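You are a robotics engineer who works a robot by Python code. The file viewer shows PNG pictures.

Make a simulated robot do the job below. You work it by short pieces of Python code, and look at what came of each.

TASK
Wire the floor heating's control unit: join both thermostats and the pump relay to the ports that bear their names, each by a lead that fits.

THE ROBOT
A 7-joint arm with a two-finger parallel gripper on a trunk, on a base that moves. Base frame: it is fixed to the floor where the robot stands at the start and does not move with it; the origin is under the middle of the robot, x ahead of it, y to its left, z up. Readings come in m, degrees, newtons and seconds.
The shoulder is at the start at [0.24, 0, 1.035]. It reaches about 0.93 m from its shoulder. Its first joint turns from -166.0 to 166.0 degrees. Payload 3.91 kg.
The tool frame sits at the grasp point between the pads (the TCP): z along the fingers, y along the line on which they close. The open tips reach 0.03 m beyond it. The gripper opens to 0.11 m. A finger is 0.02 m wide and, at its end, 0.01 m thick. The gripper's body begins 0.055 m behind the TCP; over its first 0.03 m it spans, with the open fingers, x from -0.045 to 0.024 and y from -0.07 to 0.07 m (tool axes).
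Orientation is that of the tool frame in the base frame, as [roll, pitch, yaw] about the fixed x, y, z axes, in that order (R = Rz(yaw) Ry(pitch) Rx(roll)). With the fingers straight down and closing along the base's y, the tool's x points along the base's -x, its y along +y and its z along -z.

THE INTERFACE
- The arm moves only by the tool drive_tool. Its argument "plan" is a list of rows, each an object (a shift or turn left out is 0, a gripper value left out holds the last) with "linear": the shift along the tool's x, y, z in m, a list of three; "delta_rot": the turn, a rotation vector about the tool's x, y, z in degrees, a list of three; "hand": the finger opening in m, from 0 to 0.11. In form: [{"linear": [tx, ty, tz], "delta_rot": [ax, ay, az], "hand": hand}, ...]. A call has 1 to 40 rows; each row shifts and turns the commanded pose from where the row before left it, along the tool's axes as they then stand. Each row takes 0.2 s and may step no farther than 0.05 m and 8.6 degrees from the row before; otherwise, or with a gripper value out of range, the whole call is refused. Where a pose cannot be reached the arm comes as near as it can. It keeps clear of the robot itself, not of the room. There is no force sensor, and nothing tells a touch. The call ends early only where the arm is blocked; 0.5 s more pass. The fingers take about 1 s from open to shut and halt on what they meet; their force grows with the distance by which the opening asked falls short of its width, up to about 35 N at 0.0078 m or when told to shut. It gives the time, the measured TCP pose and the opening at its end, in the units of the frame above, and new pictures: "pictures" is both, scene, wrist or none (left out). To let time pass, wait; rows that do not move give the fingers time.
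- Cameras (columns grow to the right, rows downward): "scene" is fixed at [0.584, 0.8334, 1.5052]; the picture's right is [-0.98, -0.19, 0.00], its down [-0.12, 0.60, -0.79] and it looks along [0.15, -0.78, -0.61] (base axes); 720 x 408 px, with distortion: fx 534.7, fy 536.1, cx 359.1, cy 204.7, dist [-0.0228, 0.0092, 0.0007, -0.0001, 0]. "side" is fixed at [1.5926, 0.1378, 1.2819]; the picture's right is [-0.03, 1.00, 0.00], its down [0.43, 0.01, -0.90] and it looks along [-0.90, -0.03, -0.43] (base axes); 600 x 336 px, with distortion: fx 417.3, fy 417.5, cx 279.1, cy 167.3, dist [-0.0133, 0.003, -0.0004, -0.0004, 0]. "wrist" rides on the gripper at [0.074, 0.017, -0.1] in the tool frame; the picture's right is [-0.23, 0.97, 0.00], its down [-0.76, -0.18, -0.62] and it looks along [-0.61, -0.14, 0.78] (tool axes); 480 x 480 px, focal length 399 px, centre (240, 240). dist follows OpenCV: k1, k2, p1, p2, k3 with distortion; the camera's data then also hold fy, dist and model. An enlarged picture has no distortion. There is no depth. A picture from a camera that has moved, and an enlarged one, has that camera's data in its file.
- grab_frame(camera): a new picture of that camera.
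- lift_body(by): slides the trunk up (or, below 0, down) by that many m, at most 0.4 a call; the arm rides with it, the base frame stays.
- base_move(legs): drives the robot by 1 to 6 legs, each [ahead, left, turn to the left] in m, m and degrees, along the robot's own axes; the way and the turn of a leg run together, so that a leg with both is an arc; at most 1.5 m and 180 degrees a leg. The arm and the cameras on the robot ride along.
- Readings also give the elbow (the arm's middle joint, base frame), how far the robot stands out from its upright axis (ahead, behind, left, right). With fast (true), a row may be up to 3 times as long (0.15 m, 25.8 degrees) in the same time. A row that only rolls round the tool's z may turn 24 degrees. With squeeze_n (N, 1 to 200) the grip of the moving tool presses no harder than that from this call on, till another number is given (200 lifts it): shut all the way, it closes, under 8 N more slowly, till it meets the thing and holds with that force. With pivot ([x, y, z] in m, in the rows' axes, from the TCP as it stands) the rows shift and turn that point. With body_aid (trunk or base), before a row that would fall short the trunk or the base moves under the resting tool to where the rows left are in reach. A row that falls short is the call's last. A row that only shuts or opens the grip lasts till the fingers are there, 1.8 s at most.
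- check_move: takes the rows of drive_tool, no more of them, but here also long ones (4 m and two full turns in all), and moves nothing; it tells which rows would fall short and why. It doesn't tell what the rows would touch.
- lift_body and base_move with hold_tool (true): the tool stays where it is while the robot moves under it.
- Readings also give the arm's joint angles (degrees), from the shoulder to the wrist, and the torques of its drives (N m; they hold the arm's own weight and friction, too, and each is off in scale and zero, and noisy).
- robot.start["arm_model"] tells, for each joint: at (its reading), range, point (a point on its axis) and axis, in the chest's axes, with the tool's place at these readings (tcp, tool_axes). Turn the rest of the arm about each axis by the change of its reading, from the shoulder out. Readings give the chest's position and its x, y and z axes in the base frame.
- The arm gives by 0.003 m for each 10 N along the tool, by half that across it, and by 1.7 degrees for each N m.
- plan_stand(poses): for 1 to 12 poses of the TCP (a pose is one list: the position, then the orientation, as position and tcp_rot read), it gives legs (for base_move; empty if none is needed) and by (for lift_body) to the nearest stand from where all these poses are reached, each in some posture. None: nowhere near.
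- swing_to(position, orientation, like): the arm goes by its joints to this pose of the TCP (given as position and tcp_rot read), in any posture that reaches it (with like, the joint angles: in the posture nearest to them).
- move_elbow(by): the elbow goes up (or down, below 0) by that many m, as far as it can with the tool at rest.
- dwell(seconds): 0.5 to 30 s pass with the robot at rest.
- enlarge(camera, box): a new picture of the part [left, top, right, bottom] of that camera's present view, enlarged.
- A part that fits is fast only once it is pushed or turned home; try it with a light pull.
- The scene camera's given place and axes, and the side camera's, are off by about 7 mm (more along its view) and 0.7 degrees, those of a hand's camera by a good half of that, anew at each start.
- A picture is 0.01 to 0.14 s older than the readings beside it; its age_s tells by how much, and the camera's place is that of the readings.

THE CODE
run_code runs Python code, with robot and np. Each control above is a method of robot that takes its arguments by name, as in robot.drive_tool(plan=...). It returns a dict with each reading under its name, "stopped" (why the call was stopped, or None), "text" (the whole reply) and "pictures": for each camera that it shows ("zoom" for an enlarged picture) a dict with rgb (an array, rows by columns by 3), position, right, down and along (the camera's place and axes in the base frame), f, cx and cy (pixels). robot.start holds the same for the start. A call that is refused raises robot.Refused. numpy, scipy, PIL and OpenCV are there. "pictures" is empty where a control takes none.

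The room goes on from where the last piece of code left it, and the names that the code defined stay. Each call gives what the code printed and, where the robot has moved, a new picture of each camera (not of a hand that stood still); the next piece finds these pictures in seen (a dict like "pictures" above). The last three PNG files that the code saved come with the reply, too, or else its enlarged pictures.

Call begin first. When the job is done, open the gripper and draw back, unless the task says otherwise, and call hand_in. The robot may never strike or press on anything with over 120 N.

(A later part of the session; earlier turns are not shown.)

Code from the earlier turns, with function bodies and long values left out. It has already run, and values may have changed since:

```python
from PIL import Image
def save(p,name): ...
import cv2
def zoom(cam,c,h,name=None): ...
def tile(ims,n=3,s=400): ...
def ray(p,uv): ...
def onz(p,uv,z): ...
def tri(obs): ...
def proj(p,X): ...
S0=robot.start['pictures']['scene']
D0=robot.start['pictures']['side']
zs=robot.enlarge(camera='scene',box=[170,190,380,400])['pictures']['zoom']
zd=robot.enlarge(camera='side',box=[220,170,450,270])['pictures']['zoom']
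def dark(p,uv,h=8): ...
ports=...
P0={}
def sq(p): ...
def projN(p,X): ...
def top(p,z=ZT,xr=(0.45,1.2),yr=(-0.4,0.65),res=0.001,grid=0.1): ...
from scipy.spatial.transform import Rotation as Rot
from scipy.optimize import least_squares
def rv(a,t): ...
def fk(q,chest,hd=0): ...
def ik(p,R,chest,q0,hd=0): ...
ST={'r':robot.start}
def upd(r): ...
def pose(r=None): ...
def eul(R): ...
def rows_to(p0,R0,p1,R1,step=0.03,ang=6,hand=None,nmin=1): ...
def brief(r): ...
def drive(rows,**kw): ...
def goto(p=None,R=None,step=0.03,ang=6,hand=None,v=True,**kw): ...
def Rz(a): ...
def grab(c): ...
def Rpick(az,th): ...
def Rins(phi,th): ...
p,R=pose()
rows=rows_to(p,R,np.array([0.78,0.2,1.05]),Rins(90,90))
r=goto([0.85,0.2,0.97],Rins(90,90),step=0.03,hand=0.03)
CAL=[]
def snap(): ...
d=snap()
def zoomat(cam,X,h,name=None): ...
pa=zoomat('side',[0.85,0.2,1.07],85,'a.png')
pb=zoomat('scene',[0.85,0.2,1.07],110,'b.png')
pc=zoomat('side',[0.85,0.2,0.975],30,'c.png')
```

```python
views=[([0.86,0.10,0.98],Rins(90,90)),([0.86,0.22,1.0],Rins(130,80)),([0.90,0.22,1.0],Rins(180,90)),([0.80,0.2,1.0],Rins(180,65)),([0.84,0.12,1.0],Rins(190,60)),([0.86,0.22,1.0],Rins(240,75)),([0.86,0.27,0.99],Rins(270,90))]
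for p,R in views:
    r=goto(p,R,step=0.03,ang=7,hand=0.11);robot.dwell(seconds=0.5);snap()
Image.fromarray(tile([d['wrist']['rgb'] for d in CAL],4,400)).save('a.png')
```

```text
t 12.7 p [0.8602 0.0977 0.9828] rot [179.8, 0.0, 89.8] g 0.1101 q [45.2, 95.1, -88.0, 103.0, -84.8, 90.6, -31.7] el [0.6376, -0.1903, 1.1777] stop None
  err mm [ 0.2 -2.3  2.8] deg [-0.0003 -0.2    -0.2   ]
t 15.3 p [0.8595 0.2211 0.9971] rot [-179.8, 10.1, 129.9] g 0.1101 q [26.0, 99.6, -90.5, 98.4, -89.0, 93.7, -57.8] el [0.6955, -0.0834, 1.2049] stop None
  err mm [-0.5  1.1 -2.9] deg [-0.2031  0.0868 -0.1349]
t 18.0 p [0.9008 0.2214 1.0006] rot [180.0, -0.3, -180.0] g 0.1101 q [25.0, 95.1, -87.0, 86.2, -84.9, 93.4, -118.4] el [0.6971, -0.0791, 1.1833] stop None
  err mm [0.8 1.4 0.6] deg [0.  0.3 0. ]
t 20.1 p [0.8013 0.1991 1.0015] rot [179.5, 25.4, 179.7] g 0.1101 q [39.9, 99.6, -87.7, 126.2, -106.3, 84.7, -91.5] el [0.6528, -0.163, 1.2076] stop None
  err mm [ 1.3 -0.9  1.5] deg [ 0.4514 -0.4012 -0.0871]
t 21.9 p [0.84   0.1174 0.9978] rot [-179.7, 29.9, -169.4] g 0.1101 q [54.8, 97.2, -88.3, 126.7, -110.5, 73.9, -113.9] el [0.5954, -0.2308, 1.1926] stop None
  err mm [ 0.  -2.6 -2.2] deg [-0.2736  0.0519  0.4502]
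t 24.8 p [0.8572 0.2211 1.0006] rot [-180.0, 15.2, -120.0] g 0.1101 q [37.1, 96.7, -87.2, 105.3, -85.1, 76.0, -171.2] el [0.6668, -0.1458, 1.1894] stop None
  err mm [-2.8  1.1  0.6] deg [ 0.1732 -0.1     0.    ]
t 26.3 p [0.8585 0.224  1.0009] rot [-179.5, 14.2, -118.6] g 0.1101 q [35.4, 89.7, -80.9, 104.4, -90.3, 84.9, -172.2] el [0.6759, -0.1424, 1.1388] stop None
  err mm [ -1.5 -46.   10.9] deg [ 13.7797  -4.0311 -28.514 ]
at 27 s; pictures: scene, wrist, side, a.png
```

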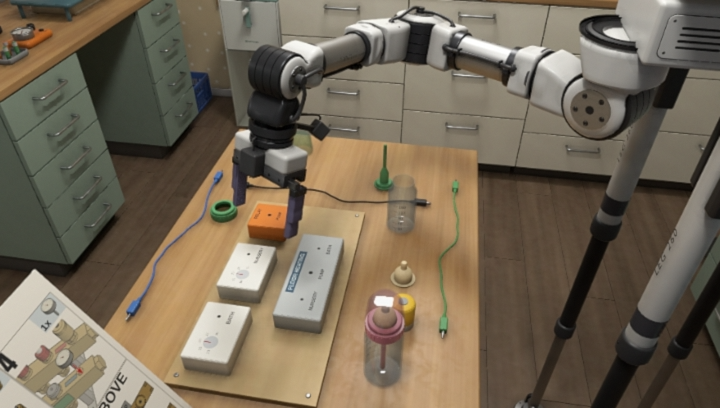

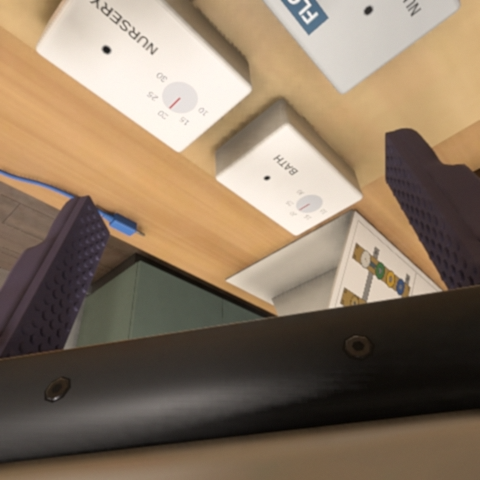

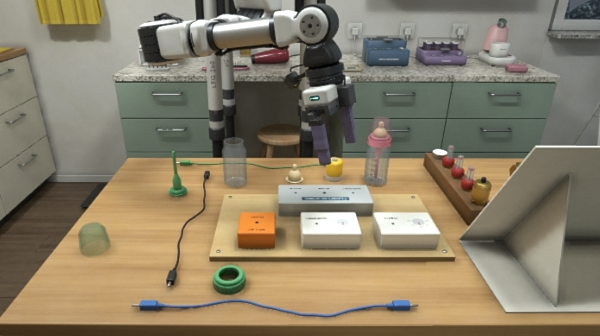

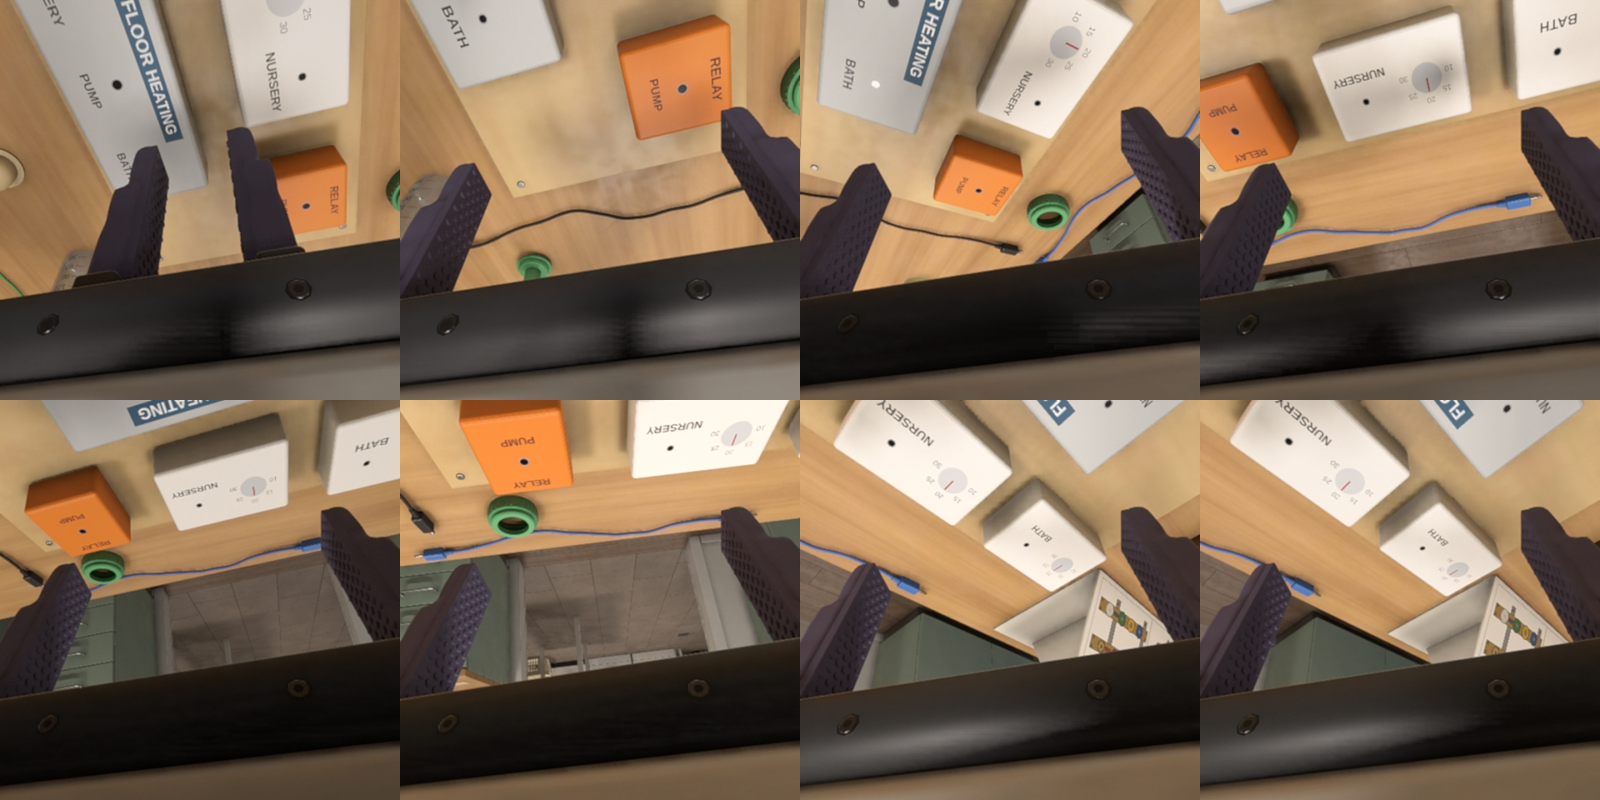

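```python
views=[([0.77,0.2,1.01],Rins(190,85)),([0.78,0.2,1.01],Rins(150,85)),([0.84,0.27,1.0],Rins(90,80)),([0.87,0.2,0.99],Rins(45,85)),([0.9,0.22,1.0],Rins(0,80)),([0.86,0.16,1.0],Rins(-60,80))]
for p,R in views:
    r=goto(p,R,step=0.03,ang=7,hand=0.11);robot.dwell(seconds=0.5);snap()
def findblob(p,uv,X,dia,rad=22):
    g=p['rgb'].max(2).astype(float);H,W=g.shape
    u,v=int(round(uv[0])),int(round(uv[1]))
    if not(6<u<W-6 and 6<v<H-6): return None
    x0,y0=max(0,u-rad-8),max(0,v-rad-8);w=g[y0:v+rad+9,x0:u+rad+9];med=np.median(w)
    if med<120: return None
    n,lab,st,ce=cv2.connectedComponentsWithStats((w<0.6*med).astype(np.uint8))
    dv=X-p['position'];d=dv@p['along'];A=np.pi*(dia/2*p['f']/d)**2*abs(dv[2])/d
    best=None
    for i in range(1,n):
        a=st[i,4]
        if not 0.5*A<a<2.2*A or a<0.55*st[i,2]*st[i,3]: continue
        m=cv2.dilate((lab==i).astype(np.uint8),np.ones((3,3)))*np.clip(0.85*med-w,0,0.45*med)
        yy,xx=np.mgrid[:w.shape[0],:w.shape[1]];c=np.array([(m*xx).sum()/m.sum()+x0,(m*yy).sum()/m.sum()+y0])
        e=np.linalg.norm(c-uv)
        if e<rad and (best is None or e<best[0]): best=(e,c)
    return None if best is None else best[1]
DIA={k:0.0062 if k in('relay','cP') else 0.0043 for k in P0}
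OBS=[];ims=[]
for i,d in enumerate(CAL):
    p=d['wrist'];im=p['rgb'].astype(np.uint8).copy()
    for k in P0:
        if (P0[k]-p['position'])@p['along']<0.03: continue
        uv=proj(p,P0[k]);c=findblob(p,uv,P0[k],DIA[k])
        cv2.drawMarker(im,tuple(int(a) for a in uv),(255,0,0),0,8)
        if c is not None: OBS.append((i,k,c));cv2.circle(im,tuple(int(round(a)) for a in c),10,(0,255,0))
    ims.append(im)
Image.fromarray(tile(ims,5,360)).save('a.png');print(len(OBS))
for d in CAL[:4]:
    p,R=d['pose'];w=d['wrist'];print(R.T@(w['position']-p),R.T@w['along'],R.T@w['right'])
```

```text
t 29.1 p [0.7705 0.199  1.0094] rot [179.9, 4.9, -169.8] g 0.1101 q [38.3, 95.9, -81.8, 118.5, -85.5, 92.7, -109.4] el [0.6637, -0.1536, 1.1806] stop None
  err mm [ 0.5 -1.  -0.6] deg [0.0805 0.1159 0.2086]
t 31.5 p [0.7797 0.2009 1.0096] rot [179.9, 4.8, 149.6] g 0.1101 q [35.9, 99.0, -84.0, 115.4, -83.9, 93.2, -69.6] el [0.6688, -0.1391, 1.2024] stop None
  err mm [-0.3  0.9 -0.4] deg [ 0.1867  0.1227 -0.3915]
t 34.5 p [0.8399 0.2691 1.0007] rot [179.9, 10.5, 89.8] g 0.1101 q [17.1, 102.1, -92.5, 91.5, -80.8, 97.3, -16.0] el [0.7066, -0.0296, 1.212] stop None
  err mm [-0.1 -0.9  0.7] deg [-0.5002 -0.0975 -0.1822]
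t 37.2 p [0.8705 0.2006 0.9907] rot [179.9, 4.8, 44.8] g 0.1101 q [27.7, 101.1, -92.7, 91.3, -77.6, 91.7, 18.3] el [0.6906, -0.0934, 1.207] stop None
  err mm [0.5 0.6 0.7] deg [ 0.0706 -0.212  -0.1915]
t 39.8 p [0.9004 0.2209 0.9979] rot [179.9, 10.1, 0.3] g 0.1101 q [21.3, 101.6, -95.2, 77.3, -69.4, 93.5, 55.0] el [0.7022, -0.0532, 1.2056] stop None
  err mm [ 0.4  0.9 -2.1] deg [-0.0987  0.0997  0.3175]
t 42.9 p [0.8597 0.1599 0.999 ] rot [179.7, 10.0, -60.3] g 0.1101 q [39.0, 107.3, -96.3, 97.1, -64.1, 77.9, 114.7] el [0.6498, -0.1474, 1.2447] stop None
  err mm [-0.3 -0.1 -1. ] deg [-0.1471  0.2562 -0.2479]
42
[ 0.0749  0.0182 -0.1016] [-0.6038 -0.1419  0.7843] [-0.2278  0.9737  0.0009]
[ 0.0733  0.0168 -0.1003] [-0.6063 -0.1416  0.7826] [-0.229   0.9734 -0.0013]
[ 0.0731  0.0184 -0.1016] [-0.6091 -0.1434  0.78  ] [-0.2268  0.974   0.0018]
[ 0.0717  0.0169 -0.1   ] [-0.6088 -0.1419  0.7805] [-0.2284  0.9736 -0.0012]
at 44 s; pictures: scene, wrist, side, a.png
```

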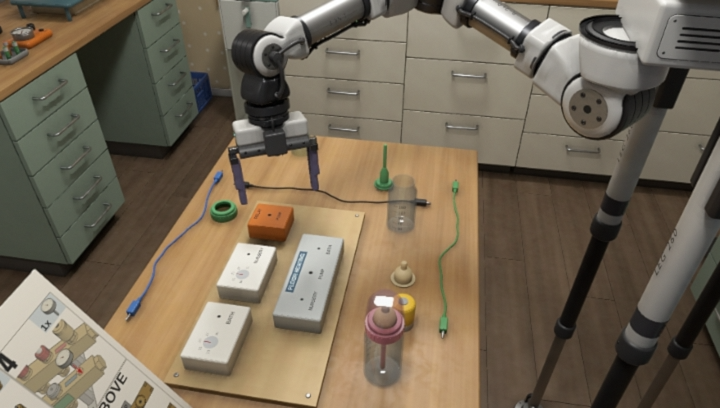

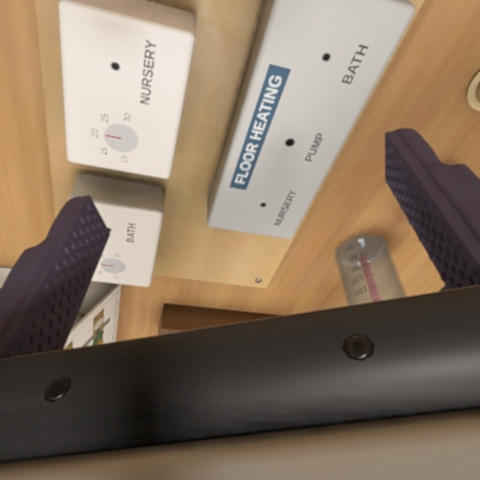

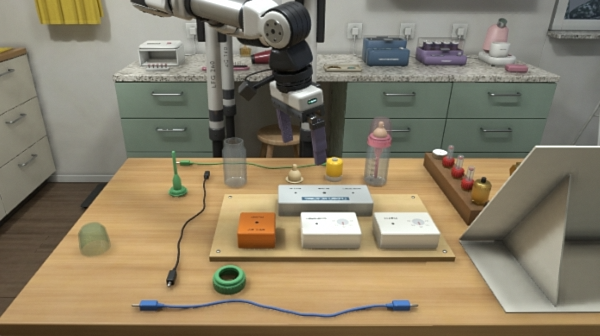

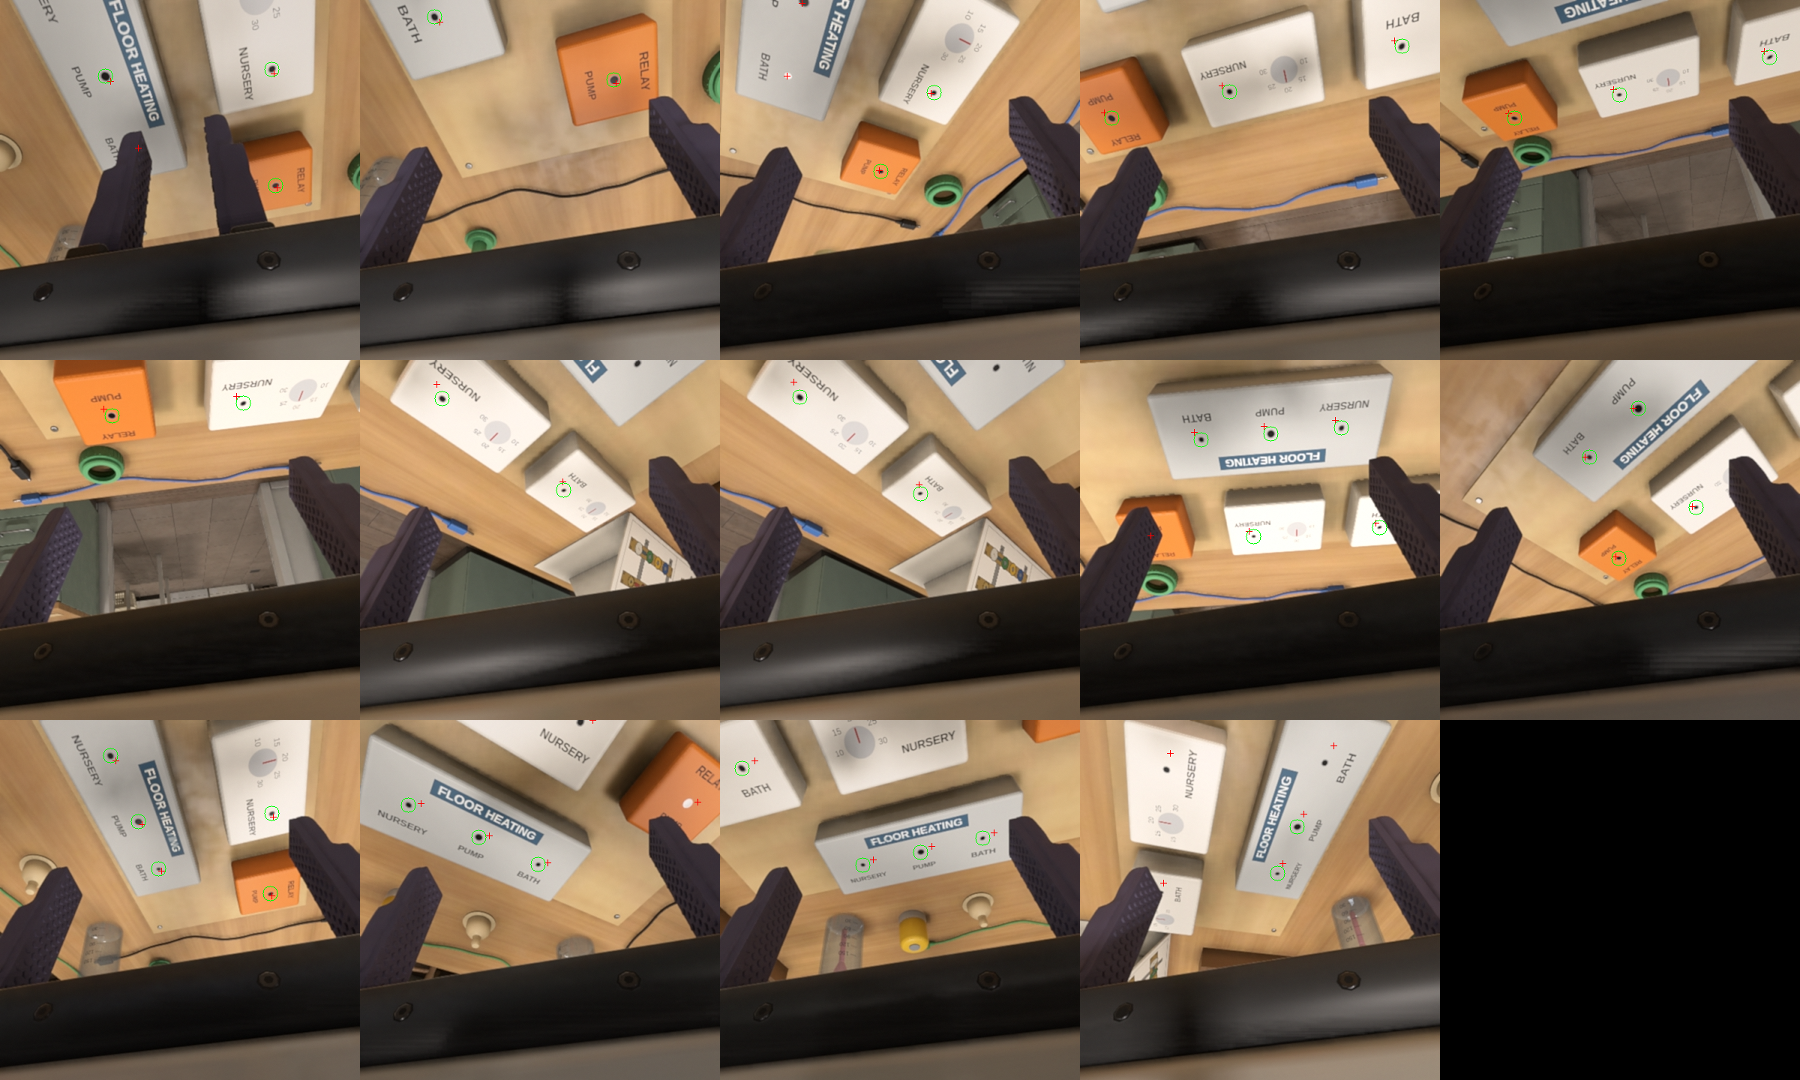

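```python
def camR(p): return Rot.from_matrix(np.stack([p['right'],p['down'],p['along']],1)).as_matrix()
tn=np.array([d['pose'][1].T@(d['wrist']['position']-d['pose'][0]) for d in CAL]);print(tn.mean(0),tn.std(0))
Rn=Rot.from_matrix([d['pose'][1].T@camR(d['wrist']) for d in CAL]);RN=Rn.mean().as_matrix();print(np.degrees((Rn*Rn.mean().inv()).as_rotvec().std(0)));TN=tn.mean(0)
def toolfromcam(w):
    R=camR(w)@RN.T;return w['position']-R@TN,R
def fkr(r):
    C=np.array(r['chest axes']).T;p,R,_=fk(r['joint angles'],[0,0,0]);return C@p+np.array(r['chest position']),C@R
KEYS=list(P0)
def ba(obs,prior):
    n=len(CAL)
    def un(x): return TN+x[:3],RN@Rot.from_rotvec(x[3:6]).as_matrix(),{k:P0[k]+x[6+3*j:9+3*j] for j,k in enumerate(KEYS)},x[24:].reshape(n,6)
    def f(x):
        t,Rc,P,dp=un(x);res=[x[:3]/0.004,x[3:6]/0.008,(dp[:,:3]/0.0007).ravel(),(dp[:,3:]/0.002).ravel(),(np.array([P[k][2] for k in KEYS])-np.mean([P[k][2] for k in KEYS]))/0.0003]
        for i,k,c in obs:
            p,R=prior[i];p=p+dp[i,:3];R=Rot.from_rotvec(dp[i,3:]).as_matrix()@R
            v=(R@Rc).T@(P[k]-p-R@t);res.append((240+398.6*v[:2]/v[2]-c)/0.3)
        return np.concatenate(res)
    s=least_squares(f,np.zeros(24+6*n),x_scale=0.001);return un(s.x),s
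def avgpose(ps): return np.mean([a for a,b in ps],0),Rot.from_matrix([b for a,b in ps]).mean().as_matrix()
for name,pr in [('tcp',[d['pose'] for d in CAL]),('cam',[toolfromcam(d['wrist']) for d in CAL]),('fk',[fkr(d['r']) for d in CAL]),('avg',[avgpose([d['pose'],toolfromcam(d['wrist'])]) for d in CAL])]:
    (t,Rc,P,dp),s=ba(OBS,pr);print(name,'cost',s.cost,'t',t,np.degrees(s.x[3:6]),'dp std',dp.std(0)*1000,'px rms',s.fun[-2*len(OBS):].std()*0.3);print(P)
for d in CAL: print((d['pose'][0]-fkr(d['r'])[0])*1000,(toolfromcam(d['wrist'])[0]-fkr(d['r'])[0])*1000)
```

```text
[ 0.0733  0.0173 -0.1006] [0.001  0.0009 0.0008]
[0.0826 0.0947 0.0537]
tcp cost 14.575001364818712 t [ 0.077   0.0188 -0.0991] [-0.035   0.4106 -0.0065] dp std [0.4351 0.5794 0.3631 0.8139 0.6389 0.6771] px rms 0.055954472809189006
{'relay': array([0.9179, 0.0773, 0.846 ]), 'tN': array([0.9183, 0.1911, 0.8461]), 'tB': array([0.9137, 0.3356, 0.8461]), 'cB': array([0.7988, 0.1513, 0.8461]), 'cP': array([0.7969, 0.2131, 0.8461]), 'cN': array([0.7949, 0.2748, 0.8461])}
cam cost 8.511131849085702 t [ 0.0774  0.0196 -0.0999] [-0.0629  0.2442  0.132 ] dp std [0.3415 0.3002 0.3622 0.558  0.5115 0.4274] px rms 0.05558490276083955
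{'relay': array([0.9185, 0.077 , 0.8456]), 'tN': array([0.9193, 0.1915, 0.8456]), 'tB': array([0.9152, 0.3367, 0.8456]), 'cB': array([0.7991, 0.1519, 0.8456]), 'cP': array([0.7972, 0.2141, 0.8456]), 'cN': array([0.7956, 0.2761, 0.8456])}
fk cost 14.985595914584593 t [ 0.0777  0.019  -0.1032] [-0.0127  0.3571  0.0978] dp std [0.5701 0.5265 0.3296 0.6954 0.8214 0.4634] px rms 0.04916418130005724
{'relay': array([0.9176, 0.076 , 0.8474]), 'tN': array([0.9183, 0.1907, 0.8473]), 'tB': array([0.9139, 0.3366, 0.8474]), 'cB': array([0.7975, 0.1509, 0.8474]), 'cP': array([0.7957, 0.2134, 0.8474]), 'cN': array([0.7939, 0.2758, 0.8474])}
avg cost 6.125633504969083 t [ 0.0772  0.0192 -0.0995] [-0.0492  0.3272  0.063 ] dp std [0.2961 0.2937 0.2631 0.3866 0.4591 0.4787] px rms 0.03827458891411141
{'relay': array([0.9182, 0.0772, 0.8458]), 'tN': array([0.9188, 0.1913, 0.8459]), 'tB': array([0.9144, 0.3361, 0.8458]), 'cB': array([0.7989, 0.1516, 0.8459]), 'cP': array([0.7971, 0.2136, 0.8459]), 'cN': array([0.7952, 0.2755, 0.8459])}
[-0.7364  0.1847  0.1478] [0.1599 2.1944 0.8859]
[0.7757 0.9251 1.5346] [0.3427 0.9624 1.1312]
[-0.425   1.2107 -0.026 ] [0.4586 1.5388 1.2592]
[-0.6819  1.9366  0.2883] [ 1.2087  1.5658 -0.165 ]
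[-0.6157  0.1847  0.2017] [-0.0618 -0.9923  0.0527]
[-0.8786 -0.3679 -0.2643] [-1.2301  1.0796  1.3143]
[-1.3316 -0.0256 -0.4373] [ 0.6269  0.2609 -0.7202]
[ 1.6335 -0.8214  1.2012] [ 1.9073  0.1067 -0.3439]
[ 1.6012 -0.5286  0.1872] [2.3339 0.0522 0.4129]
[ 1.8837  0.1736 -0.2871] [1.4389 0.7411 0.4525]
[ 1.2366 -1.6237  0.3872] [ 2.0413  0.6988 -0.3906]
[ 0.0598 -0.0376  0.8969] [0.3021 0.5295 0.1619]
[ 1.8784 -0.5364  0.049 ] [2.6046 0.4253 0.1181]
[ 1.5471 -0.5    -0.5571] [ 1.6366 -0.0828 -0.4434]
at 44 s; pictures: none, as the robot has not moved
```

```python
TC,RC,PORT=t,Rc,P
def mkcam(p,pos,R):
    q=dict(p);q['position']=pos;q['right'],q['down'],q['along']=R[:,0],R[:,1],R[:,2];return q
def wfix(p,ps=None):
    a,R=ps if ps is not None else toolfromcam(p)
    return mkcam(p,a+R@TC,R@RC)
def wtool(p): return mkcam(p,TC,RC)
FIX={}
for cam,z,j in (('scene',zs,0),('side',zd,1)):
    ob={k:findblob(z,np.array(ports[k][j],float),PORT[k],DIA[k],8) for k in PORT}
    ob={k:(v if v is not None else dark(z,ports[k][j])) for k,v in ob.items()}
    def f(x):
        c=mkcam(z,z['position']+x[:3],Rot.from_rotvec(x[3:]).as_matrix()@camR(z))
        return np.r_[x[:3]/0.006,x[3:]/0.009,np.concatenate([(proj(c,PORT[k])-ob[k])/0.3 for k in PORT])]
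    s=least_squares(f,np.zeros(6),x_scale=0.001);print(cam,s.x[:3],np.degrees(s.x[3:]),s.fun[6:]*0.3)
    FIX[cam]=(z['position']+s.x[:3],Rot.from_rotvec(s.x[3:]).as_matrix()@camR(z))
def ffix(p):
    for k,(a,R) in FIX.items():
        if np.linalg.norm(p['position']-a)<0.05: return mkcam(p,a,R)
    return wfix(p)
S1,D1=ffix(S0),ffix(D0)
for k,(a,b) in {'blueA':((218,177),(148,305)),'blueB':((133,309),(402,305)),'blackA':((243,185),(172,277)),'blackB':((421,203),(207,176)),'greenA':((455,186),(186,163)),'strawtop':((386,146),(173,151)),'bottletop':((403,181),(234,141)),'pinktop':((384,303),(381,119)),'teat':((404,263),(294,165)),'yellowtop':((405,299),(334,158)),'ringtop':((223,207),(229,273)),'captop':((301,135),(92,227)),'easelcorner':((35,270),(536,146))}.items():
    X,e=tri([(S1,a),(D1,b)]);print(k,X,np.array(e))
r=goto([0.93,0.0,1.02],Rpick(0,15),step=0.03,ang=7,hand=0.05)
r=goto([1.0,-0.06,0.92],Rpick(0,30),step=0.03,ang=7,hand=0.05)
d1=snap()
```

```text
scene [0.0036 0.0073 0.0026] [0.2268 0.1761 0.0686] [ 0.0548  0.0044  0.0163  0.0394 -0.0677  0.0747  0.0333 -0.0398  0.0186
 -0.0439 -0.0487 -0.0352]
side [-0.0017  0.0032 -0.0012] [ 0.0404  0.2064 -0.1581] [-0.0321  0.0399  0.071  -0.0196 -0.0367  0.0133  0.028  -0.0295  0.023
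 -0.0559 -0.047   0.0484]
blueA [ 1.0988 -0.0797  0.8038] [0.0012 0.0012]
blueB [1.0851 0.3193 0.8042] [0.0001 0.0001]
blackA [ 1.0311 -0.0601  0.804 ] [0.0004 0.0004]
blackB [ 0.6335 -0.0758  0.8006] [0.0012 0.0012]
greenA [ 0.5653 -0.1461  0.8053] [0.0014 0.0014]
strawtop [ 0.7206 -0.1283  0.9044] [0.0018 0.0018]
bottletop [0.6673 0.0042 0.9111] [0. 0.]
pinktop [0.6474 0.3543 0.961 ] [0.0035 0.0035]
teat [0.6419 0.1492 0.8377] [0.0008 0.0008]
yellowtop [0.6285 0.2488 0.8532] [0.0002 0.0002]
ringtop [1.0347 0.0397 0.8183] [0.0007 0.0007]
captop [ 0.9432 -0.2309  0.844 ] [0.0003 0.0003]
easelcorner [1.0477 0.4795 1.0618] [0.0003 0.0003]
t 46.2 p [ 0.9294 -0.0002  1.0214] rot [179.9, -15.2, -0.1] g 0.05 q [54.5, 107.3, -93.1, 98.4, -84.1, 73.6, 45.1] el [0.5907, -0.2188, 1.2436] stop None
  err mm [-0.6 -0.2  1.4] deg [-0.0967 -0.1999 -0.1261]
t 47.7 p [ 0.999  -0.0596  0.9193] rot [-179.8, -30.1, 0.0] g 0.05 q [55.9, 96.6, -102.6, 92.9, -104.9, 53.8, 44.6] el [0.5913, -0.2358, 1.1748] stop None
  err mm [-1.   0.4 -0.7] deg [ 0.1731 -0.1     0.1002]
at 48 s; pictures: scene, wrist, side
```

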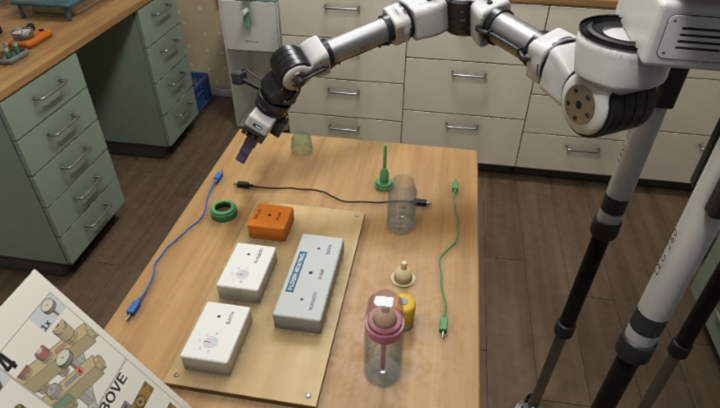

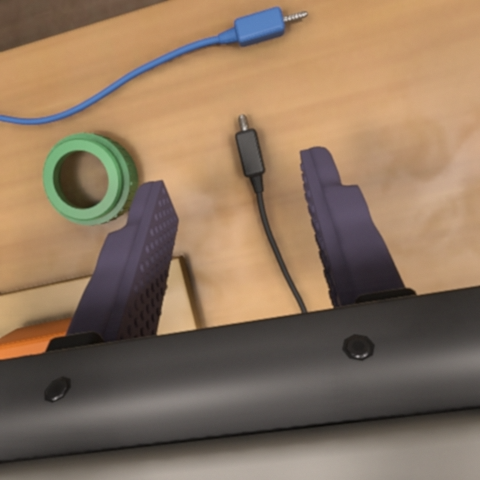

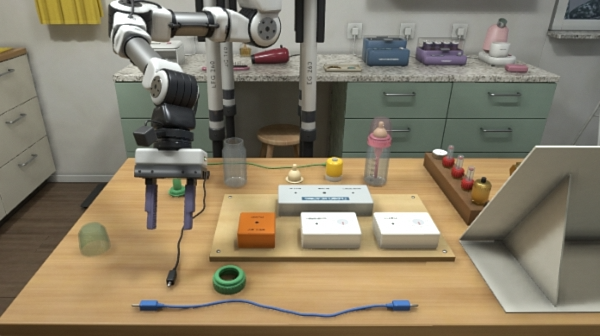

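```python
def zm(cam,X,h,base=None):
    b={'scene':S1,'side':D1}.get(cam) or wfix(base or grab('wrist'))
    c=proj(b,X);H,W=b['rgb'].shape[:2]
    x0=int(np.clip(c[0]-h,0,W-2*h));y0=int(np.clip(c[1]-h,0,H-2*h))
    p=robot.enlarge(camera=cam,box=[x0,y0,x0+2*h,y0+2*h])['pictures']['zoom']
    a=p['rgb'];hh,ww=a.shape[:2];s=min(hh,ww);ox=(ww-s)//2;oy=(hh-s)//2
    p=dict(p);k=480/s
    p['rgb']=cv2.resize(np.ascontiguousarray(a[oy:oy+s,ox:ox+s]).astype(np.uint8),(480,480),interpolation=cv2.INTER_CUBIC)
    p['cx']=(p['cx']-ox+0.5)*k-0.5;p['cy']=(p['cy']-oy+0.5)*k-0.5;p['f']*=k
    return ffix(p)
def three(X,hs=(50,22,22)): return [zm(c,X,h) for c,h in zip(('wrist','scene','side'),hs)]
def show(ims,name='a.png',n=3): Image.fromarray(tile([i['rgb'] if isinstance(i,dict) else i for i in ims],n,480)).save(name)
Z=three([1.031,-0.06,0.803]);show(Z)
```

```text
at 48 s; pictures: a.png
```

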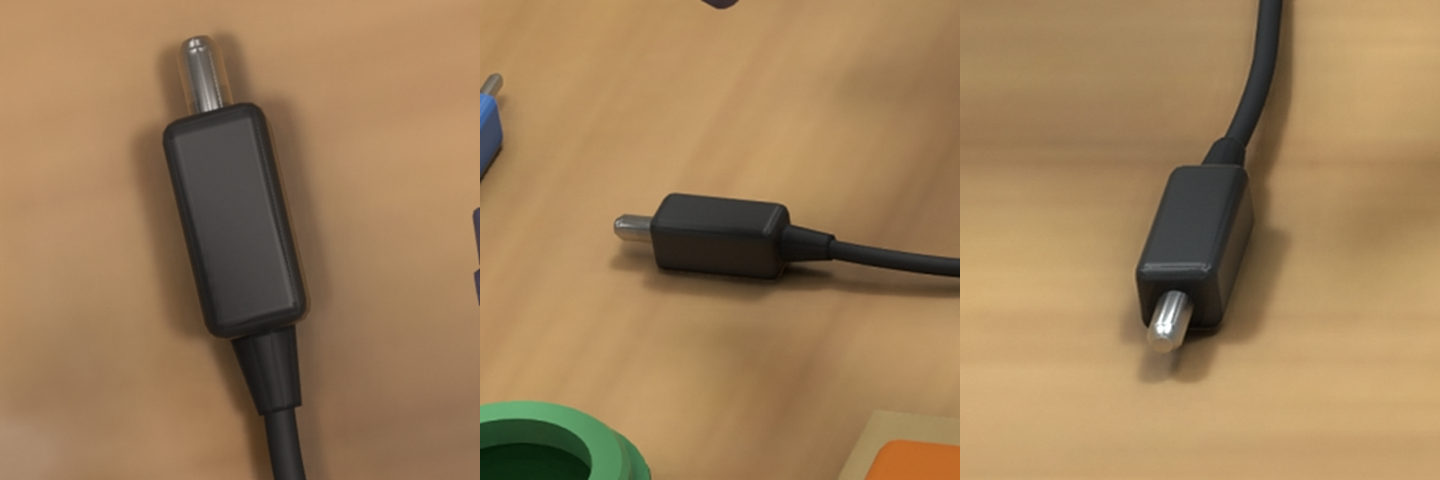

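```python
def t3(Z,pts):
    X,e=tri([(z,(p[0]-480*i,p[1])) for i,(z,p) in enumerate(zip(Z,pts)) if p is not None]);print(X,np.array(e)*1000);return X
tip=t3(Z,[(195,37),(615,227),(1163,340)]);tail=t3(Z,[(280,411),(833,247),(1233,143)])
print(np.linalg.norm(tip-tail),np.degrees(np.arctan2(*(tip-tail)[1::-1])))
def plugpts(c,R,L=0.028,W=0.013,H=0.013,pin=0.011,dia=0.0055):
    segs=[]
    cs=[np.array([a*L/2,b*W/2,d*H/2]) for a in(-1,1) for b in(-1,1) for d in(-1,1)]
    for i in range(8):
        for j in range(i):
            if np.count_nonzero(cs[i]-cs[j])==1: segs.append((cs[i],cs[j]))
    segs.append((np.array([L/2,0,0]),np.array([L/2+pin,0,0])));segs.append((np.array([-L/2,0,0]),np.array([-L/2-0.011,0,0])))
    return [(c+R@a,c+R@b) for a,b in segs]
def over(z,segs,col=(0,255,255),im=None):
    im=z['rgb'].astype(np.uint8).copy() if im is None else im
    for a,b in segs: cv2.line(im,tuple(int(v*16) for v in proj(z,a)),tuple(int(v*16) for v in proj(z,b)),col,1,cv2.LINE_AA,4)
    return im
u=(tip-tail);u[2]=0;u/=np.linalg.norm(u);az=np.degrees(np.arctan2(u[1],u[0]));c=(tip+tail)/2
show([over(z,plugpts(c,Rz(az))) for z in Z]);print(c)
```

```text
[ 1.0548 -0.0595  0.8045] [0.9924 0.8902 0.37  ]
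[ 1.0084 -0.061   0.8047] [1.1833 0.9751 0.4006]
0.046470475988602634 1.8669693370856675
[ 1.0316 -0.0603  0.8046]
at 48 s; pictures: a.png
```

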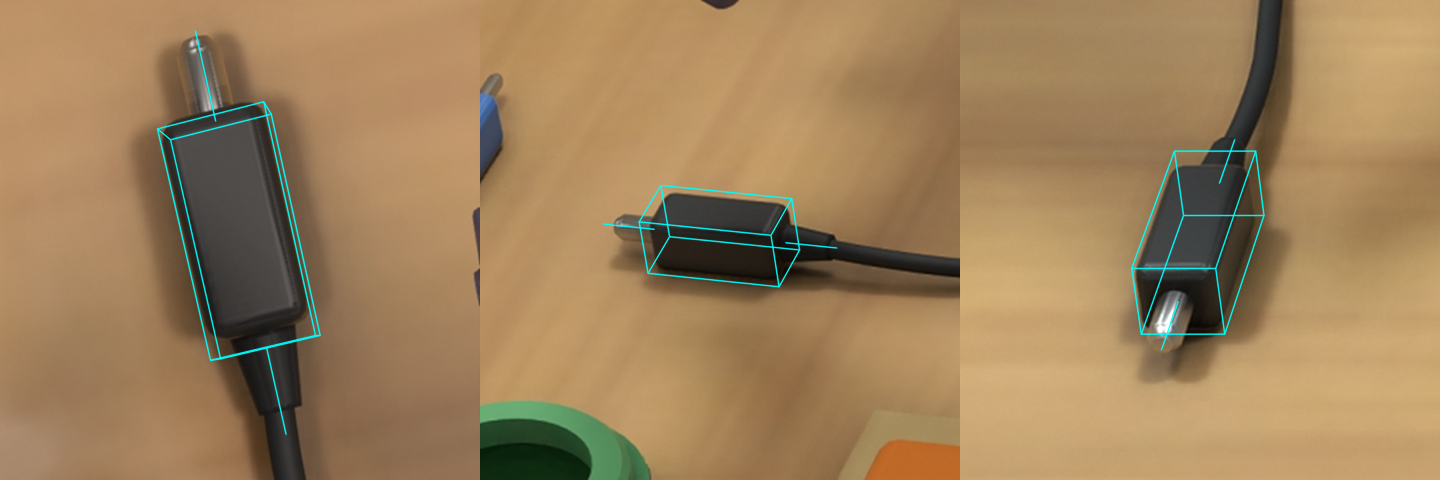

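```python
def boxsegs(p,R,xr,yr,zr):
    cs=[np.array([a,b,d]) for a in xr for b in yr for d in zr]
    return [(p+R@cs[i],p+R@cs[j]) for i in range(8) for j in range(i) if np.count_nonzero(cs[i]-cs[j])==1]
def fingsegs(p,R,g): return boxsegs(p,R,(-.01,.01),(g/2,g/2+.01),(0.005,.03))+boxsegs(p,R,(-.01,.01),(-g/2-.01,-g/2),(0.005,.03))
def now():
    w=grab('wrist');r=ST['r'];return avgpose([pose(r),toolfromcam(w)])
p,R=now();X=p+R@[0,0,0.02]
Z2=three(X,(130,30,30))
pw,Rw=toolfromcam(grab('wrist'))
show([over(Z2[0],fingsegs(pw,Rw,0.05))]+[over(z,fingsegs(p,R,0.05)) for z in Z2[1:]])
```

```text
at 48 s; pictures: a.png
```

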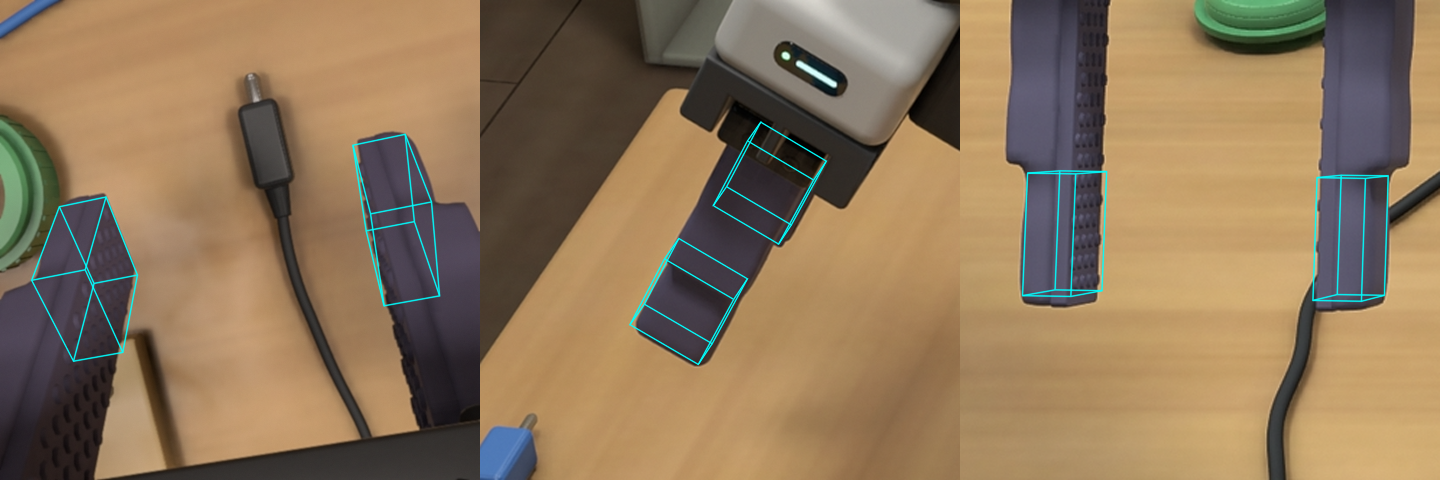

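```python
ZT=0.798
def cyl(x,y,r,z1,z0=ZT):
    a=np.linspace(0,2*np.pi,14,endpoint=False);return np.array([[x+r*np.cos(t),y+r*np.sin(t),z] for t in a for z in np.linspace(z0,z1,max(2,int((z1-z0)/0.012)))]+[[x,y,z1]])
def slab(x0,x1,y0,y1,z): return np.array([[x,y,z] for x in np.linspace(x0,x1,int((x1-x0)/0.008)+2) for y in np.linspace(y0,y1,int((y1-y0)/0.008)+2)])
OB={'straw':np.vstack([cyl(.7206,-.128,.007,.906),cyl(.7206,-.128,.022,.815)]),'bottle':cyl(.667,.004,.028,.913),'pink':cyl(.647,.352,.03,.963),'teat':cyl(.642,.149,.02,.838),'yellow':cyl(.6285,.249,.019,.855),'ring':cyl(1.0347,.0397,.029,.819),'cap':cyl(.943,-.231,.026,.845),
'board':slab(.735,.965,-.008,.44,.81),'relay':slab(.88,.957,.045,.11,.846),'tN':slab(.88,.957,.16,.27,.846),'tB':slab(.877,.953,.305,.415,.846),'ctl':slab(.757,.84,.113,.313,.846),
'easel':np.array([np.array([.90,.479,.8])*(1-s)+np.array([1.048,.479,1.062])*s+[0,y,0] for s in np.linspace(0,1,25) for y in np.linspace(0,.3,15)]+[[1.09,.479,z] for z in np.linspace(.8,1.06,20)]),'rack':slab(.55,.85,.5,.6,.90)}
def dbox(Q,xr,yr,zr):
    lo=np.array([xr[0],yr[0],zr[0]]);hi=np.array([xr[1],yr[1],zr[1]]);return np.linalg.norm(np.maximum(0,np.maximum(lo-Q,Q-hi)),axis=1).min()
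def dcap(Q,a,b,r):
    s=np.clip((Q-a)@(b-a)/((b-a)@(b-a)),0,1);return (np.linalg.norm(Q-a-s[:,None]*(b-a),axis=1)-r).min()
def clear(p,R,g=0.04,el=None,thr=0.03):
    parts={'fing':((-.011,.011),(-g/2-.017,g/2+.017),(-.055,.004)),'tip':((-.01,.01),(-g/2-.011,g/2+.011),(0,.0315)),'body':((-.027,.027),(-.07,.07),(-.115,-.043)),'motor':((-.048,-.02),(-.035,.035),(-.125,-.055)),'cam':((.065,.106),(-.002,.04),(-.13,-.088))}
    w=p-R[:,2]*0.205;caps={'wrist':(p-R[:,2]*0.15,w,0.055)}
    if el is not None: caps['fore']=(w,np.array(el),0.05);caps['upper']=(np.array(el),np.array(ST['r']['chest position'])+np.array(ST['r']['chest axes'][0])*0.1,0.06)
    out=[]
    for k,O in OB.items():
        Q=(O-p)@R
        for n,b in parts.items(): out.append((dbox(Q,*b),k,n))
        for n,c in caps.items(): out.append((dcap(O,*c),k,n))
    for n,b in parts.items(): out.append((min((p+R@[x,y,z])[2] for x in b[0] for y in b[1] for z in b[2])-ZT,'table',n))
    return ['%s/%s %.0f'%(k,n,d*1000) for d,k,n in sorted(out) if d<thr]
def chest(): return ST['r']['chest position'],ST['r']['robot x, y, heading'][2]
def pred(p,R,q0=None):
    ch,hd=chest();q,e=ik(np.array(p),R,ch,np.array(ST['r']['joint angles'] if q0 is None else q0),hd);return q,e,fk(q,ch,hd)[2][3]
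def grasp_pose(c,az,th,ts=0.0025,tz=0.0028):
    R=Rpick(az,th);T=np.array(c)+Rz(az)@[ts,0,tz];return T-R[:,2]*0.0315,R
TH=50
cA=np.array([1.0316,-0.0603,0.804]);pg,Rg=grasp_pose(cA,1.9,TH)
q,e,el=pred(pg,Rg);print(q,e,el,clear(pg,Rg,0.036,el))
r=goto(pg+[0,0,0.06],Rg,hand=0.036);print(clear(*pose(),0.036,r['elbow']))
r=goto(pg+[0,0,0.02],Rg,step=0.015)
Z=three(cA+[0,0,0.005],(70,25,25));show(Z)
```

```text
[  62.0926   75.1709 -103.0958   95.4418 -146.9684   42.0963   56.5545] 0.0003546889192653795 [ 0.5511 -0.2489  1.0383] ['table/tip 1', 'table/fing 18', 'board/body 24', 'board/motor 26', 'table/motor 28']
t 49.7 p [ 1.0104 -0.0619  0.8879] rot [-179.6, -50.0, 1.5] g 0.036 q [61.7, 86.0, -104.9, 99.2, -140.6, 41.4, 62.1] el [0.5603, -0.2591, 1.1108] stop None
  err mm [ 0.4185 -0.8828  0.8522] deg [ 0.257   0.0076 -0.0936]
[]
t 50.8 p [ 1.0093 -0.0598  0.846 ] rot [179.7, -50.0, 2.1] g 0.036 q [61.0, 81.7, -107.2, 96.9, -146.3, 40.3, 63.6] el [0.5619, -0.2538, 1.0839] stop None
  err mm [-0.6815  1.2172 -1.0478] deg [-0.1927 -0.0067 -0.0298]
at 51 s; pictures: scene, wrist, side, a.png
```

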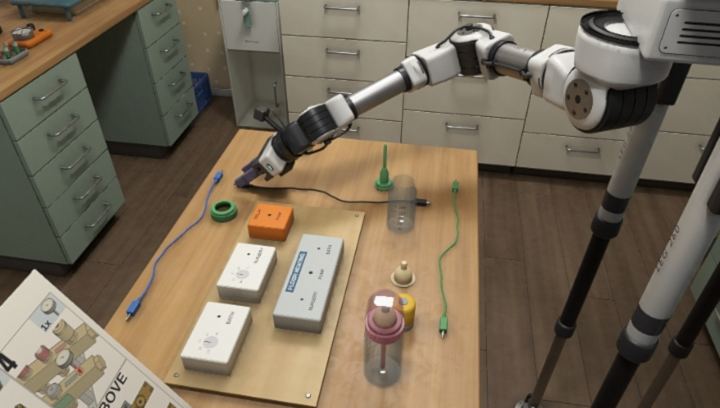

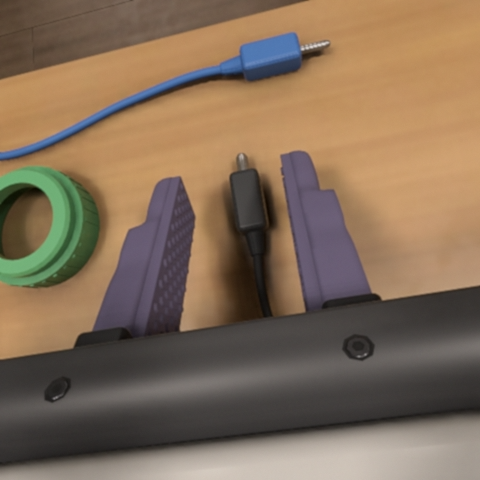

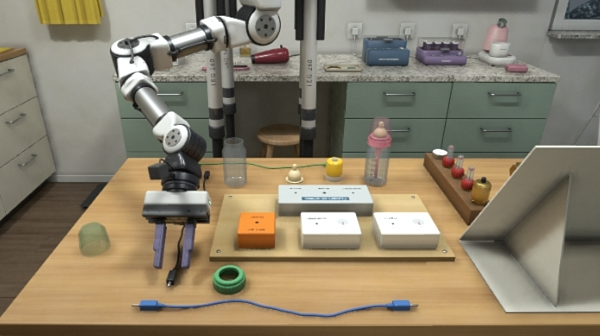

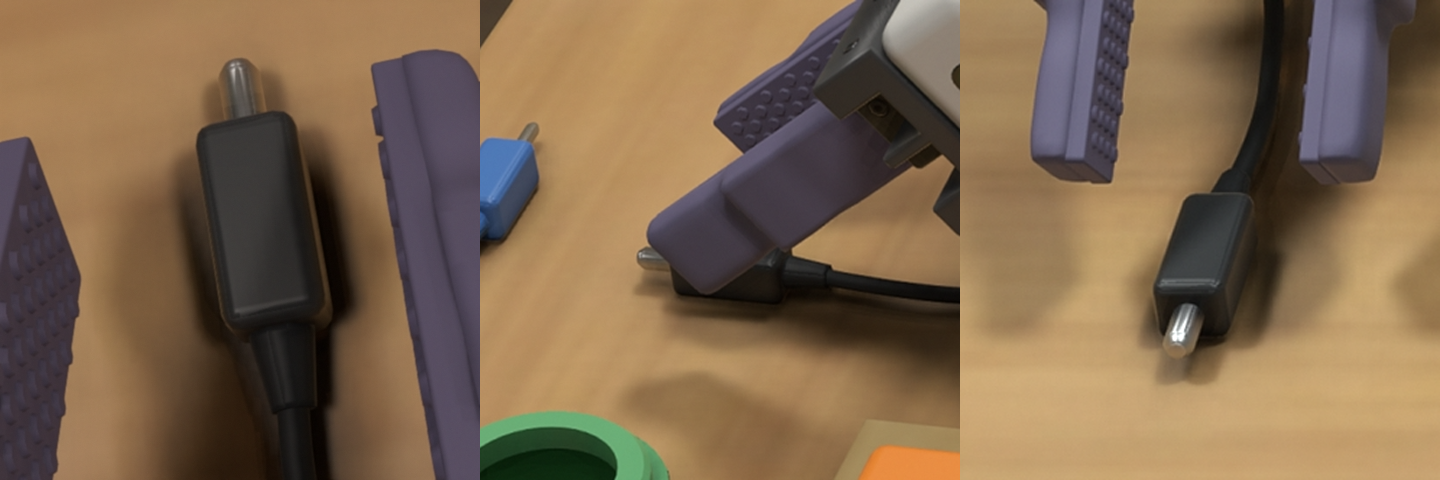

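```python
def lie(z,ptip,ptail,zz=0.804,pin=0.010):
    a=onz(z,ptip,zz);b=onz(z,ptail,zz);u=(a-b)/np.linalg.norm(a-b)
    c=((a-u*(0.013+pin))+(b+u*0.023))/2;print('len',np.linalg.norm(a-b),'c',c,'az',np.degrees(np.arctan2(u[1],u[0])));return c,np.degrees(np.arctan2(u[1],u[0]))
def rel(dp,dR=None,step=0.02,ang=6,hand=None,v=True,nmin=1,piv=None,**kw):
    p0,R0=pose();R1=R0 if dR is None else dR@R0;p1=p0+np.array(dp,float)
    if piv is not None: p1=p1+R0@piv-R1@piv
    r=drive(rows_to(p0,R0,p1,R1,step,ang,hand,nmin),**kw)
    if v: brief(r)
    return r
c,az=lie(Z[0],(238,60),(294,409))
pw,Rw=toolfromcam(grab('wrist'));pg,Rg=grasp_pose(c,az,TH);print(pg-pw,pg-pose()[0],np.degrees(Rot.from_matrix(Rg@Rw.T).as_rotvec()))
d=pg-pw;d[2]=pg[2]-now()[0][2]+0.003
rel(d,step=0.008)
Z=three(cA,(60,20,20));p,R=now();print(p-pg)
show(Z)
```

```text
len 0.04663918003629593 c [ 1.0341 -0.0629  0.804 ] az 1.685993051390508
[ 0.0028 -0.0024 -0.0194] [ 0.0032 -0.0038 -0.019 ] [ 0.2449  0.0127 -0.0522]
t 51.7 p [ 1.0142 -0.063   0.8301] rot [179.7, -50.0, 2.1] g 0.036 q [60.5, 79.8, -107.7, 94.7, -147.7, 39.1, 63.1] el [0.5631, -0.252, 1.0741] stop None
[0.0015 0.0014 0.0031]
at 52 s; pictures: scene, wrist, side, a.png
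```

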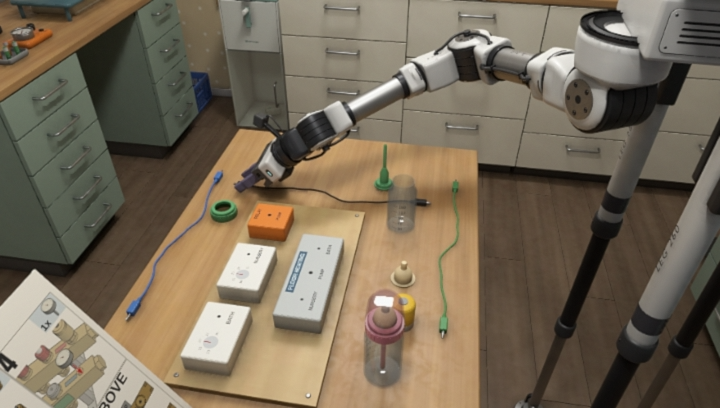

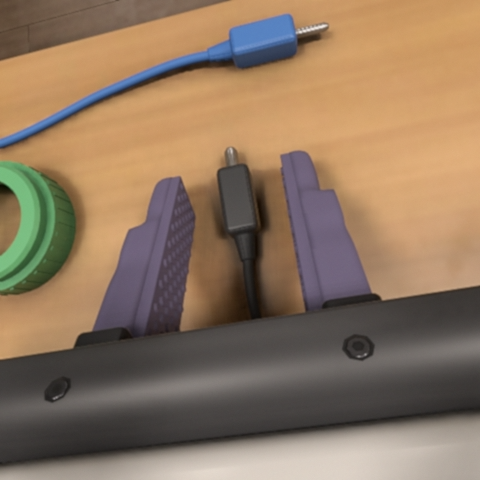

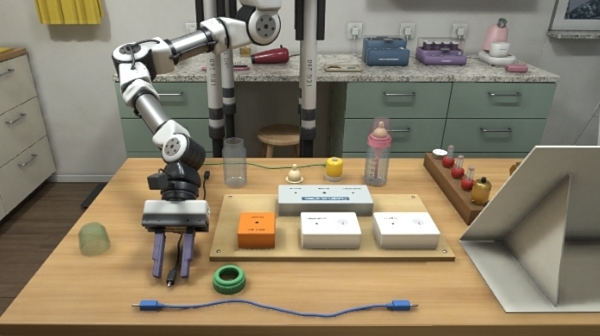

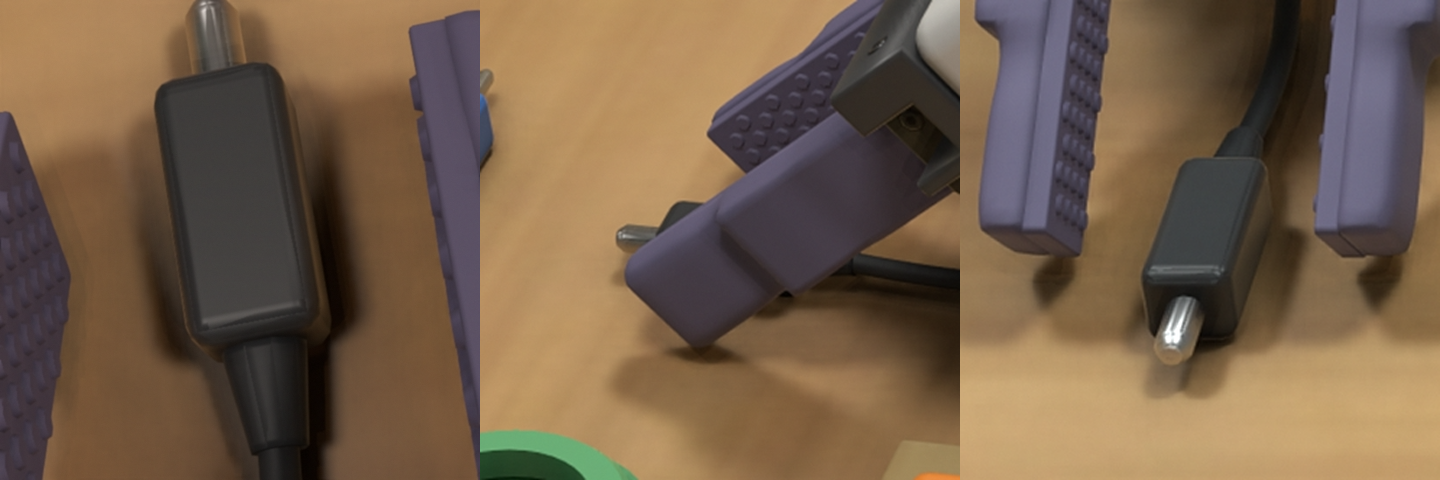

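```python
w=wfix(grab('wrist'));c,az=lie(w,(230,147),(248.3,262))
pw,Rw=toolfromcam(grab('wrist'));pg,Rg=grasp_pose(c,az,TH);d=pg-pw;print(d);d[2]=-0.0023
rel(d)
r=drive([{'hand':0.016},{},{'hand':0.0},{},{}]);brief(r)
Z=three(cA+[0.002,-0.002,0],(70,20,20));show(Z)
```

```text
len 0.047743821013237556 c [ 1.0339 -0.0607  0.804 ] az 2.0697434899998735
[-0.0014 -0.0001 -0.0031]
t 52.2 p [ 1.0121 -0.0627  0.8287] rot [179.7, -50.0, 2.1] g 0.036 q [60.6, 79.5, -107.7, 94.8, -148.0, 39.1, 63.2] el [0.5603, -0.2499, 1.0698] stop None
t 54.2 p [ 1.0121 -0.0627  0.8286] rot [179.7, -50.0, 2.1] g 0.0119 q [60.6, 79.5, -107.7, 94.8, -148.0, 39.1, 63.2] el [0.5603, -0.2499, 1.0698] stop None
at 54 s; pictures: scene, wrist, side, a.png
```

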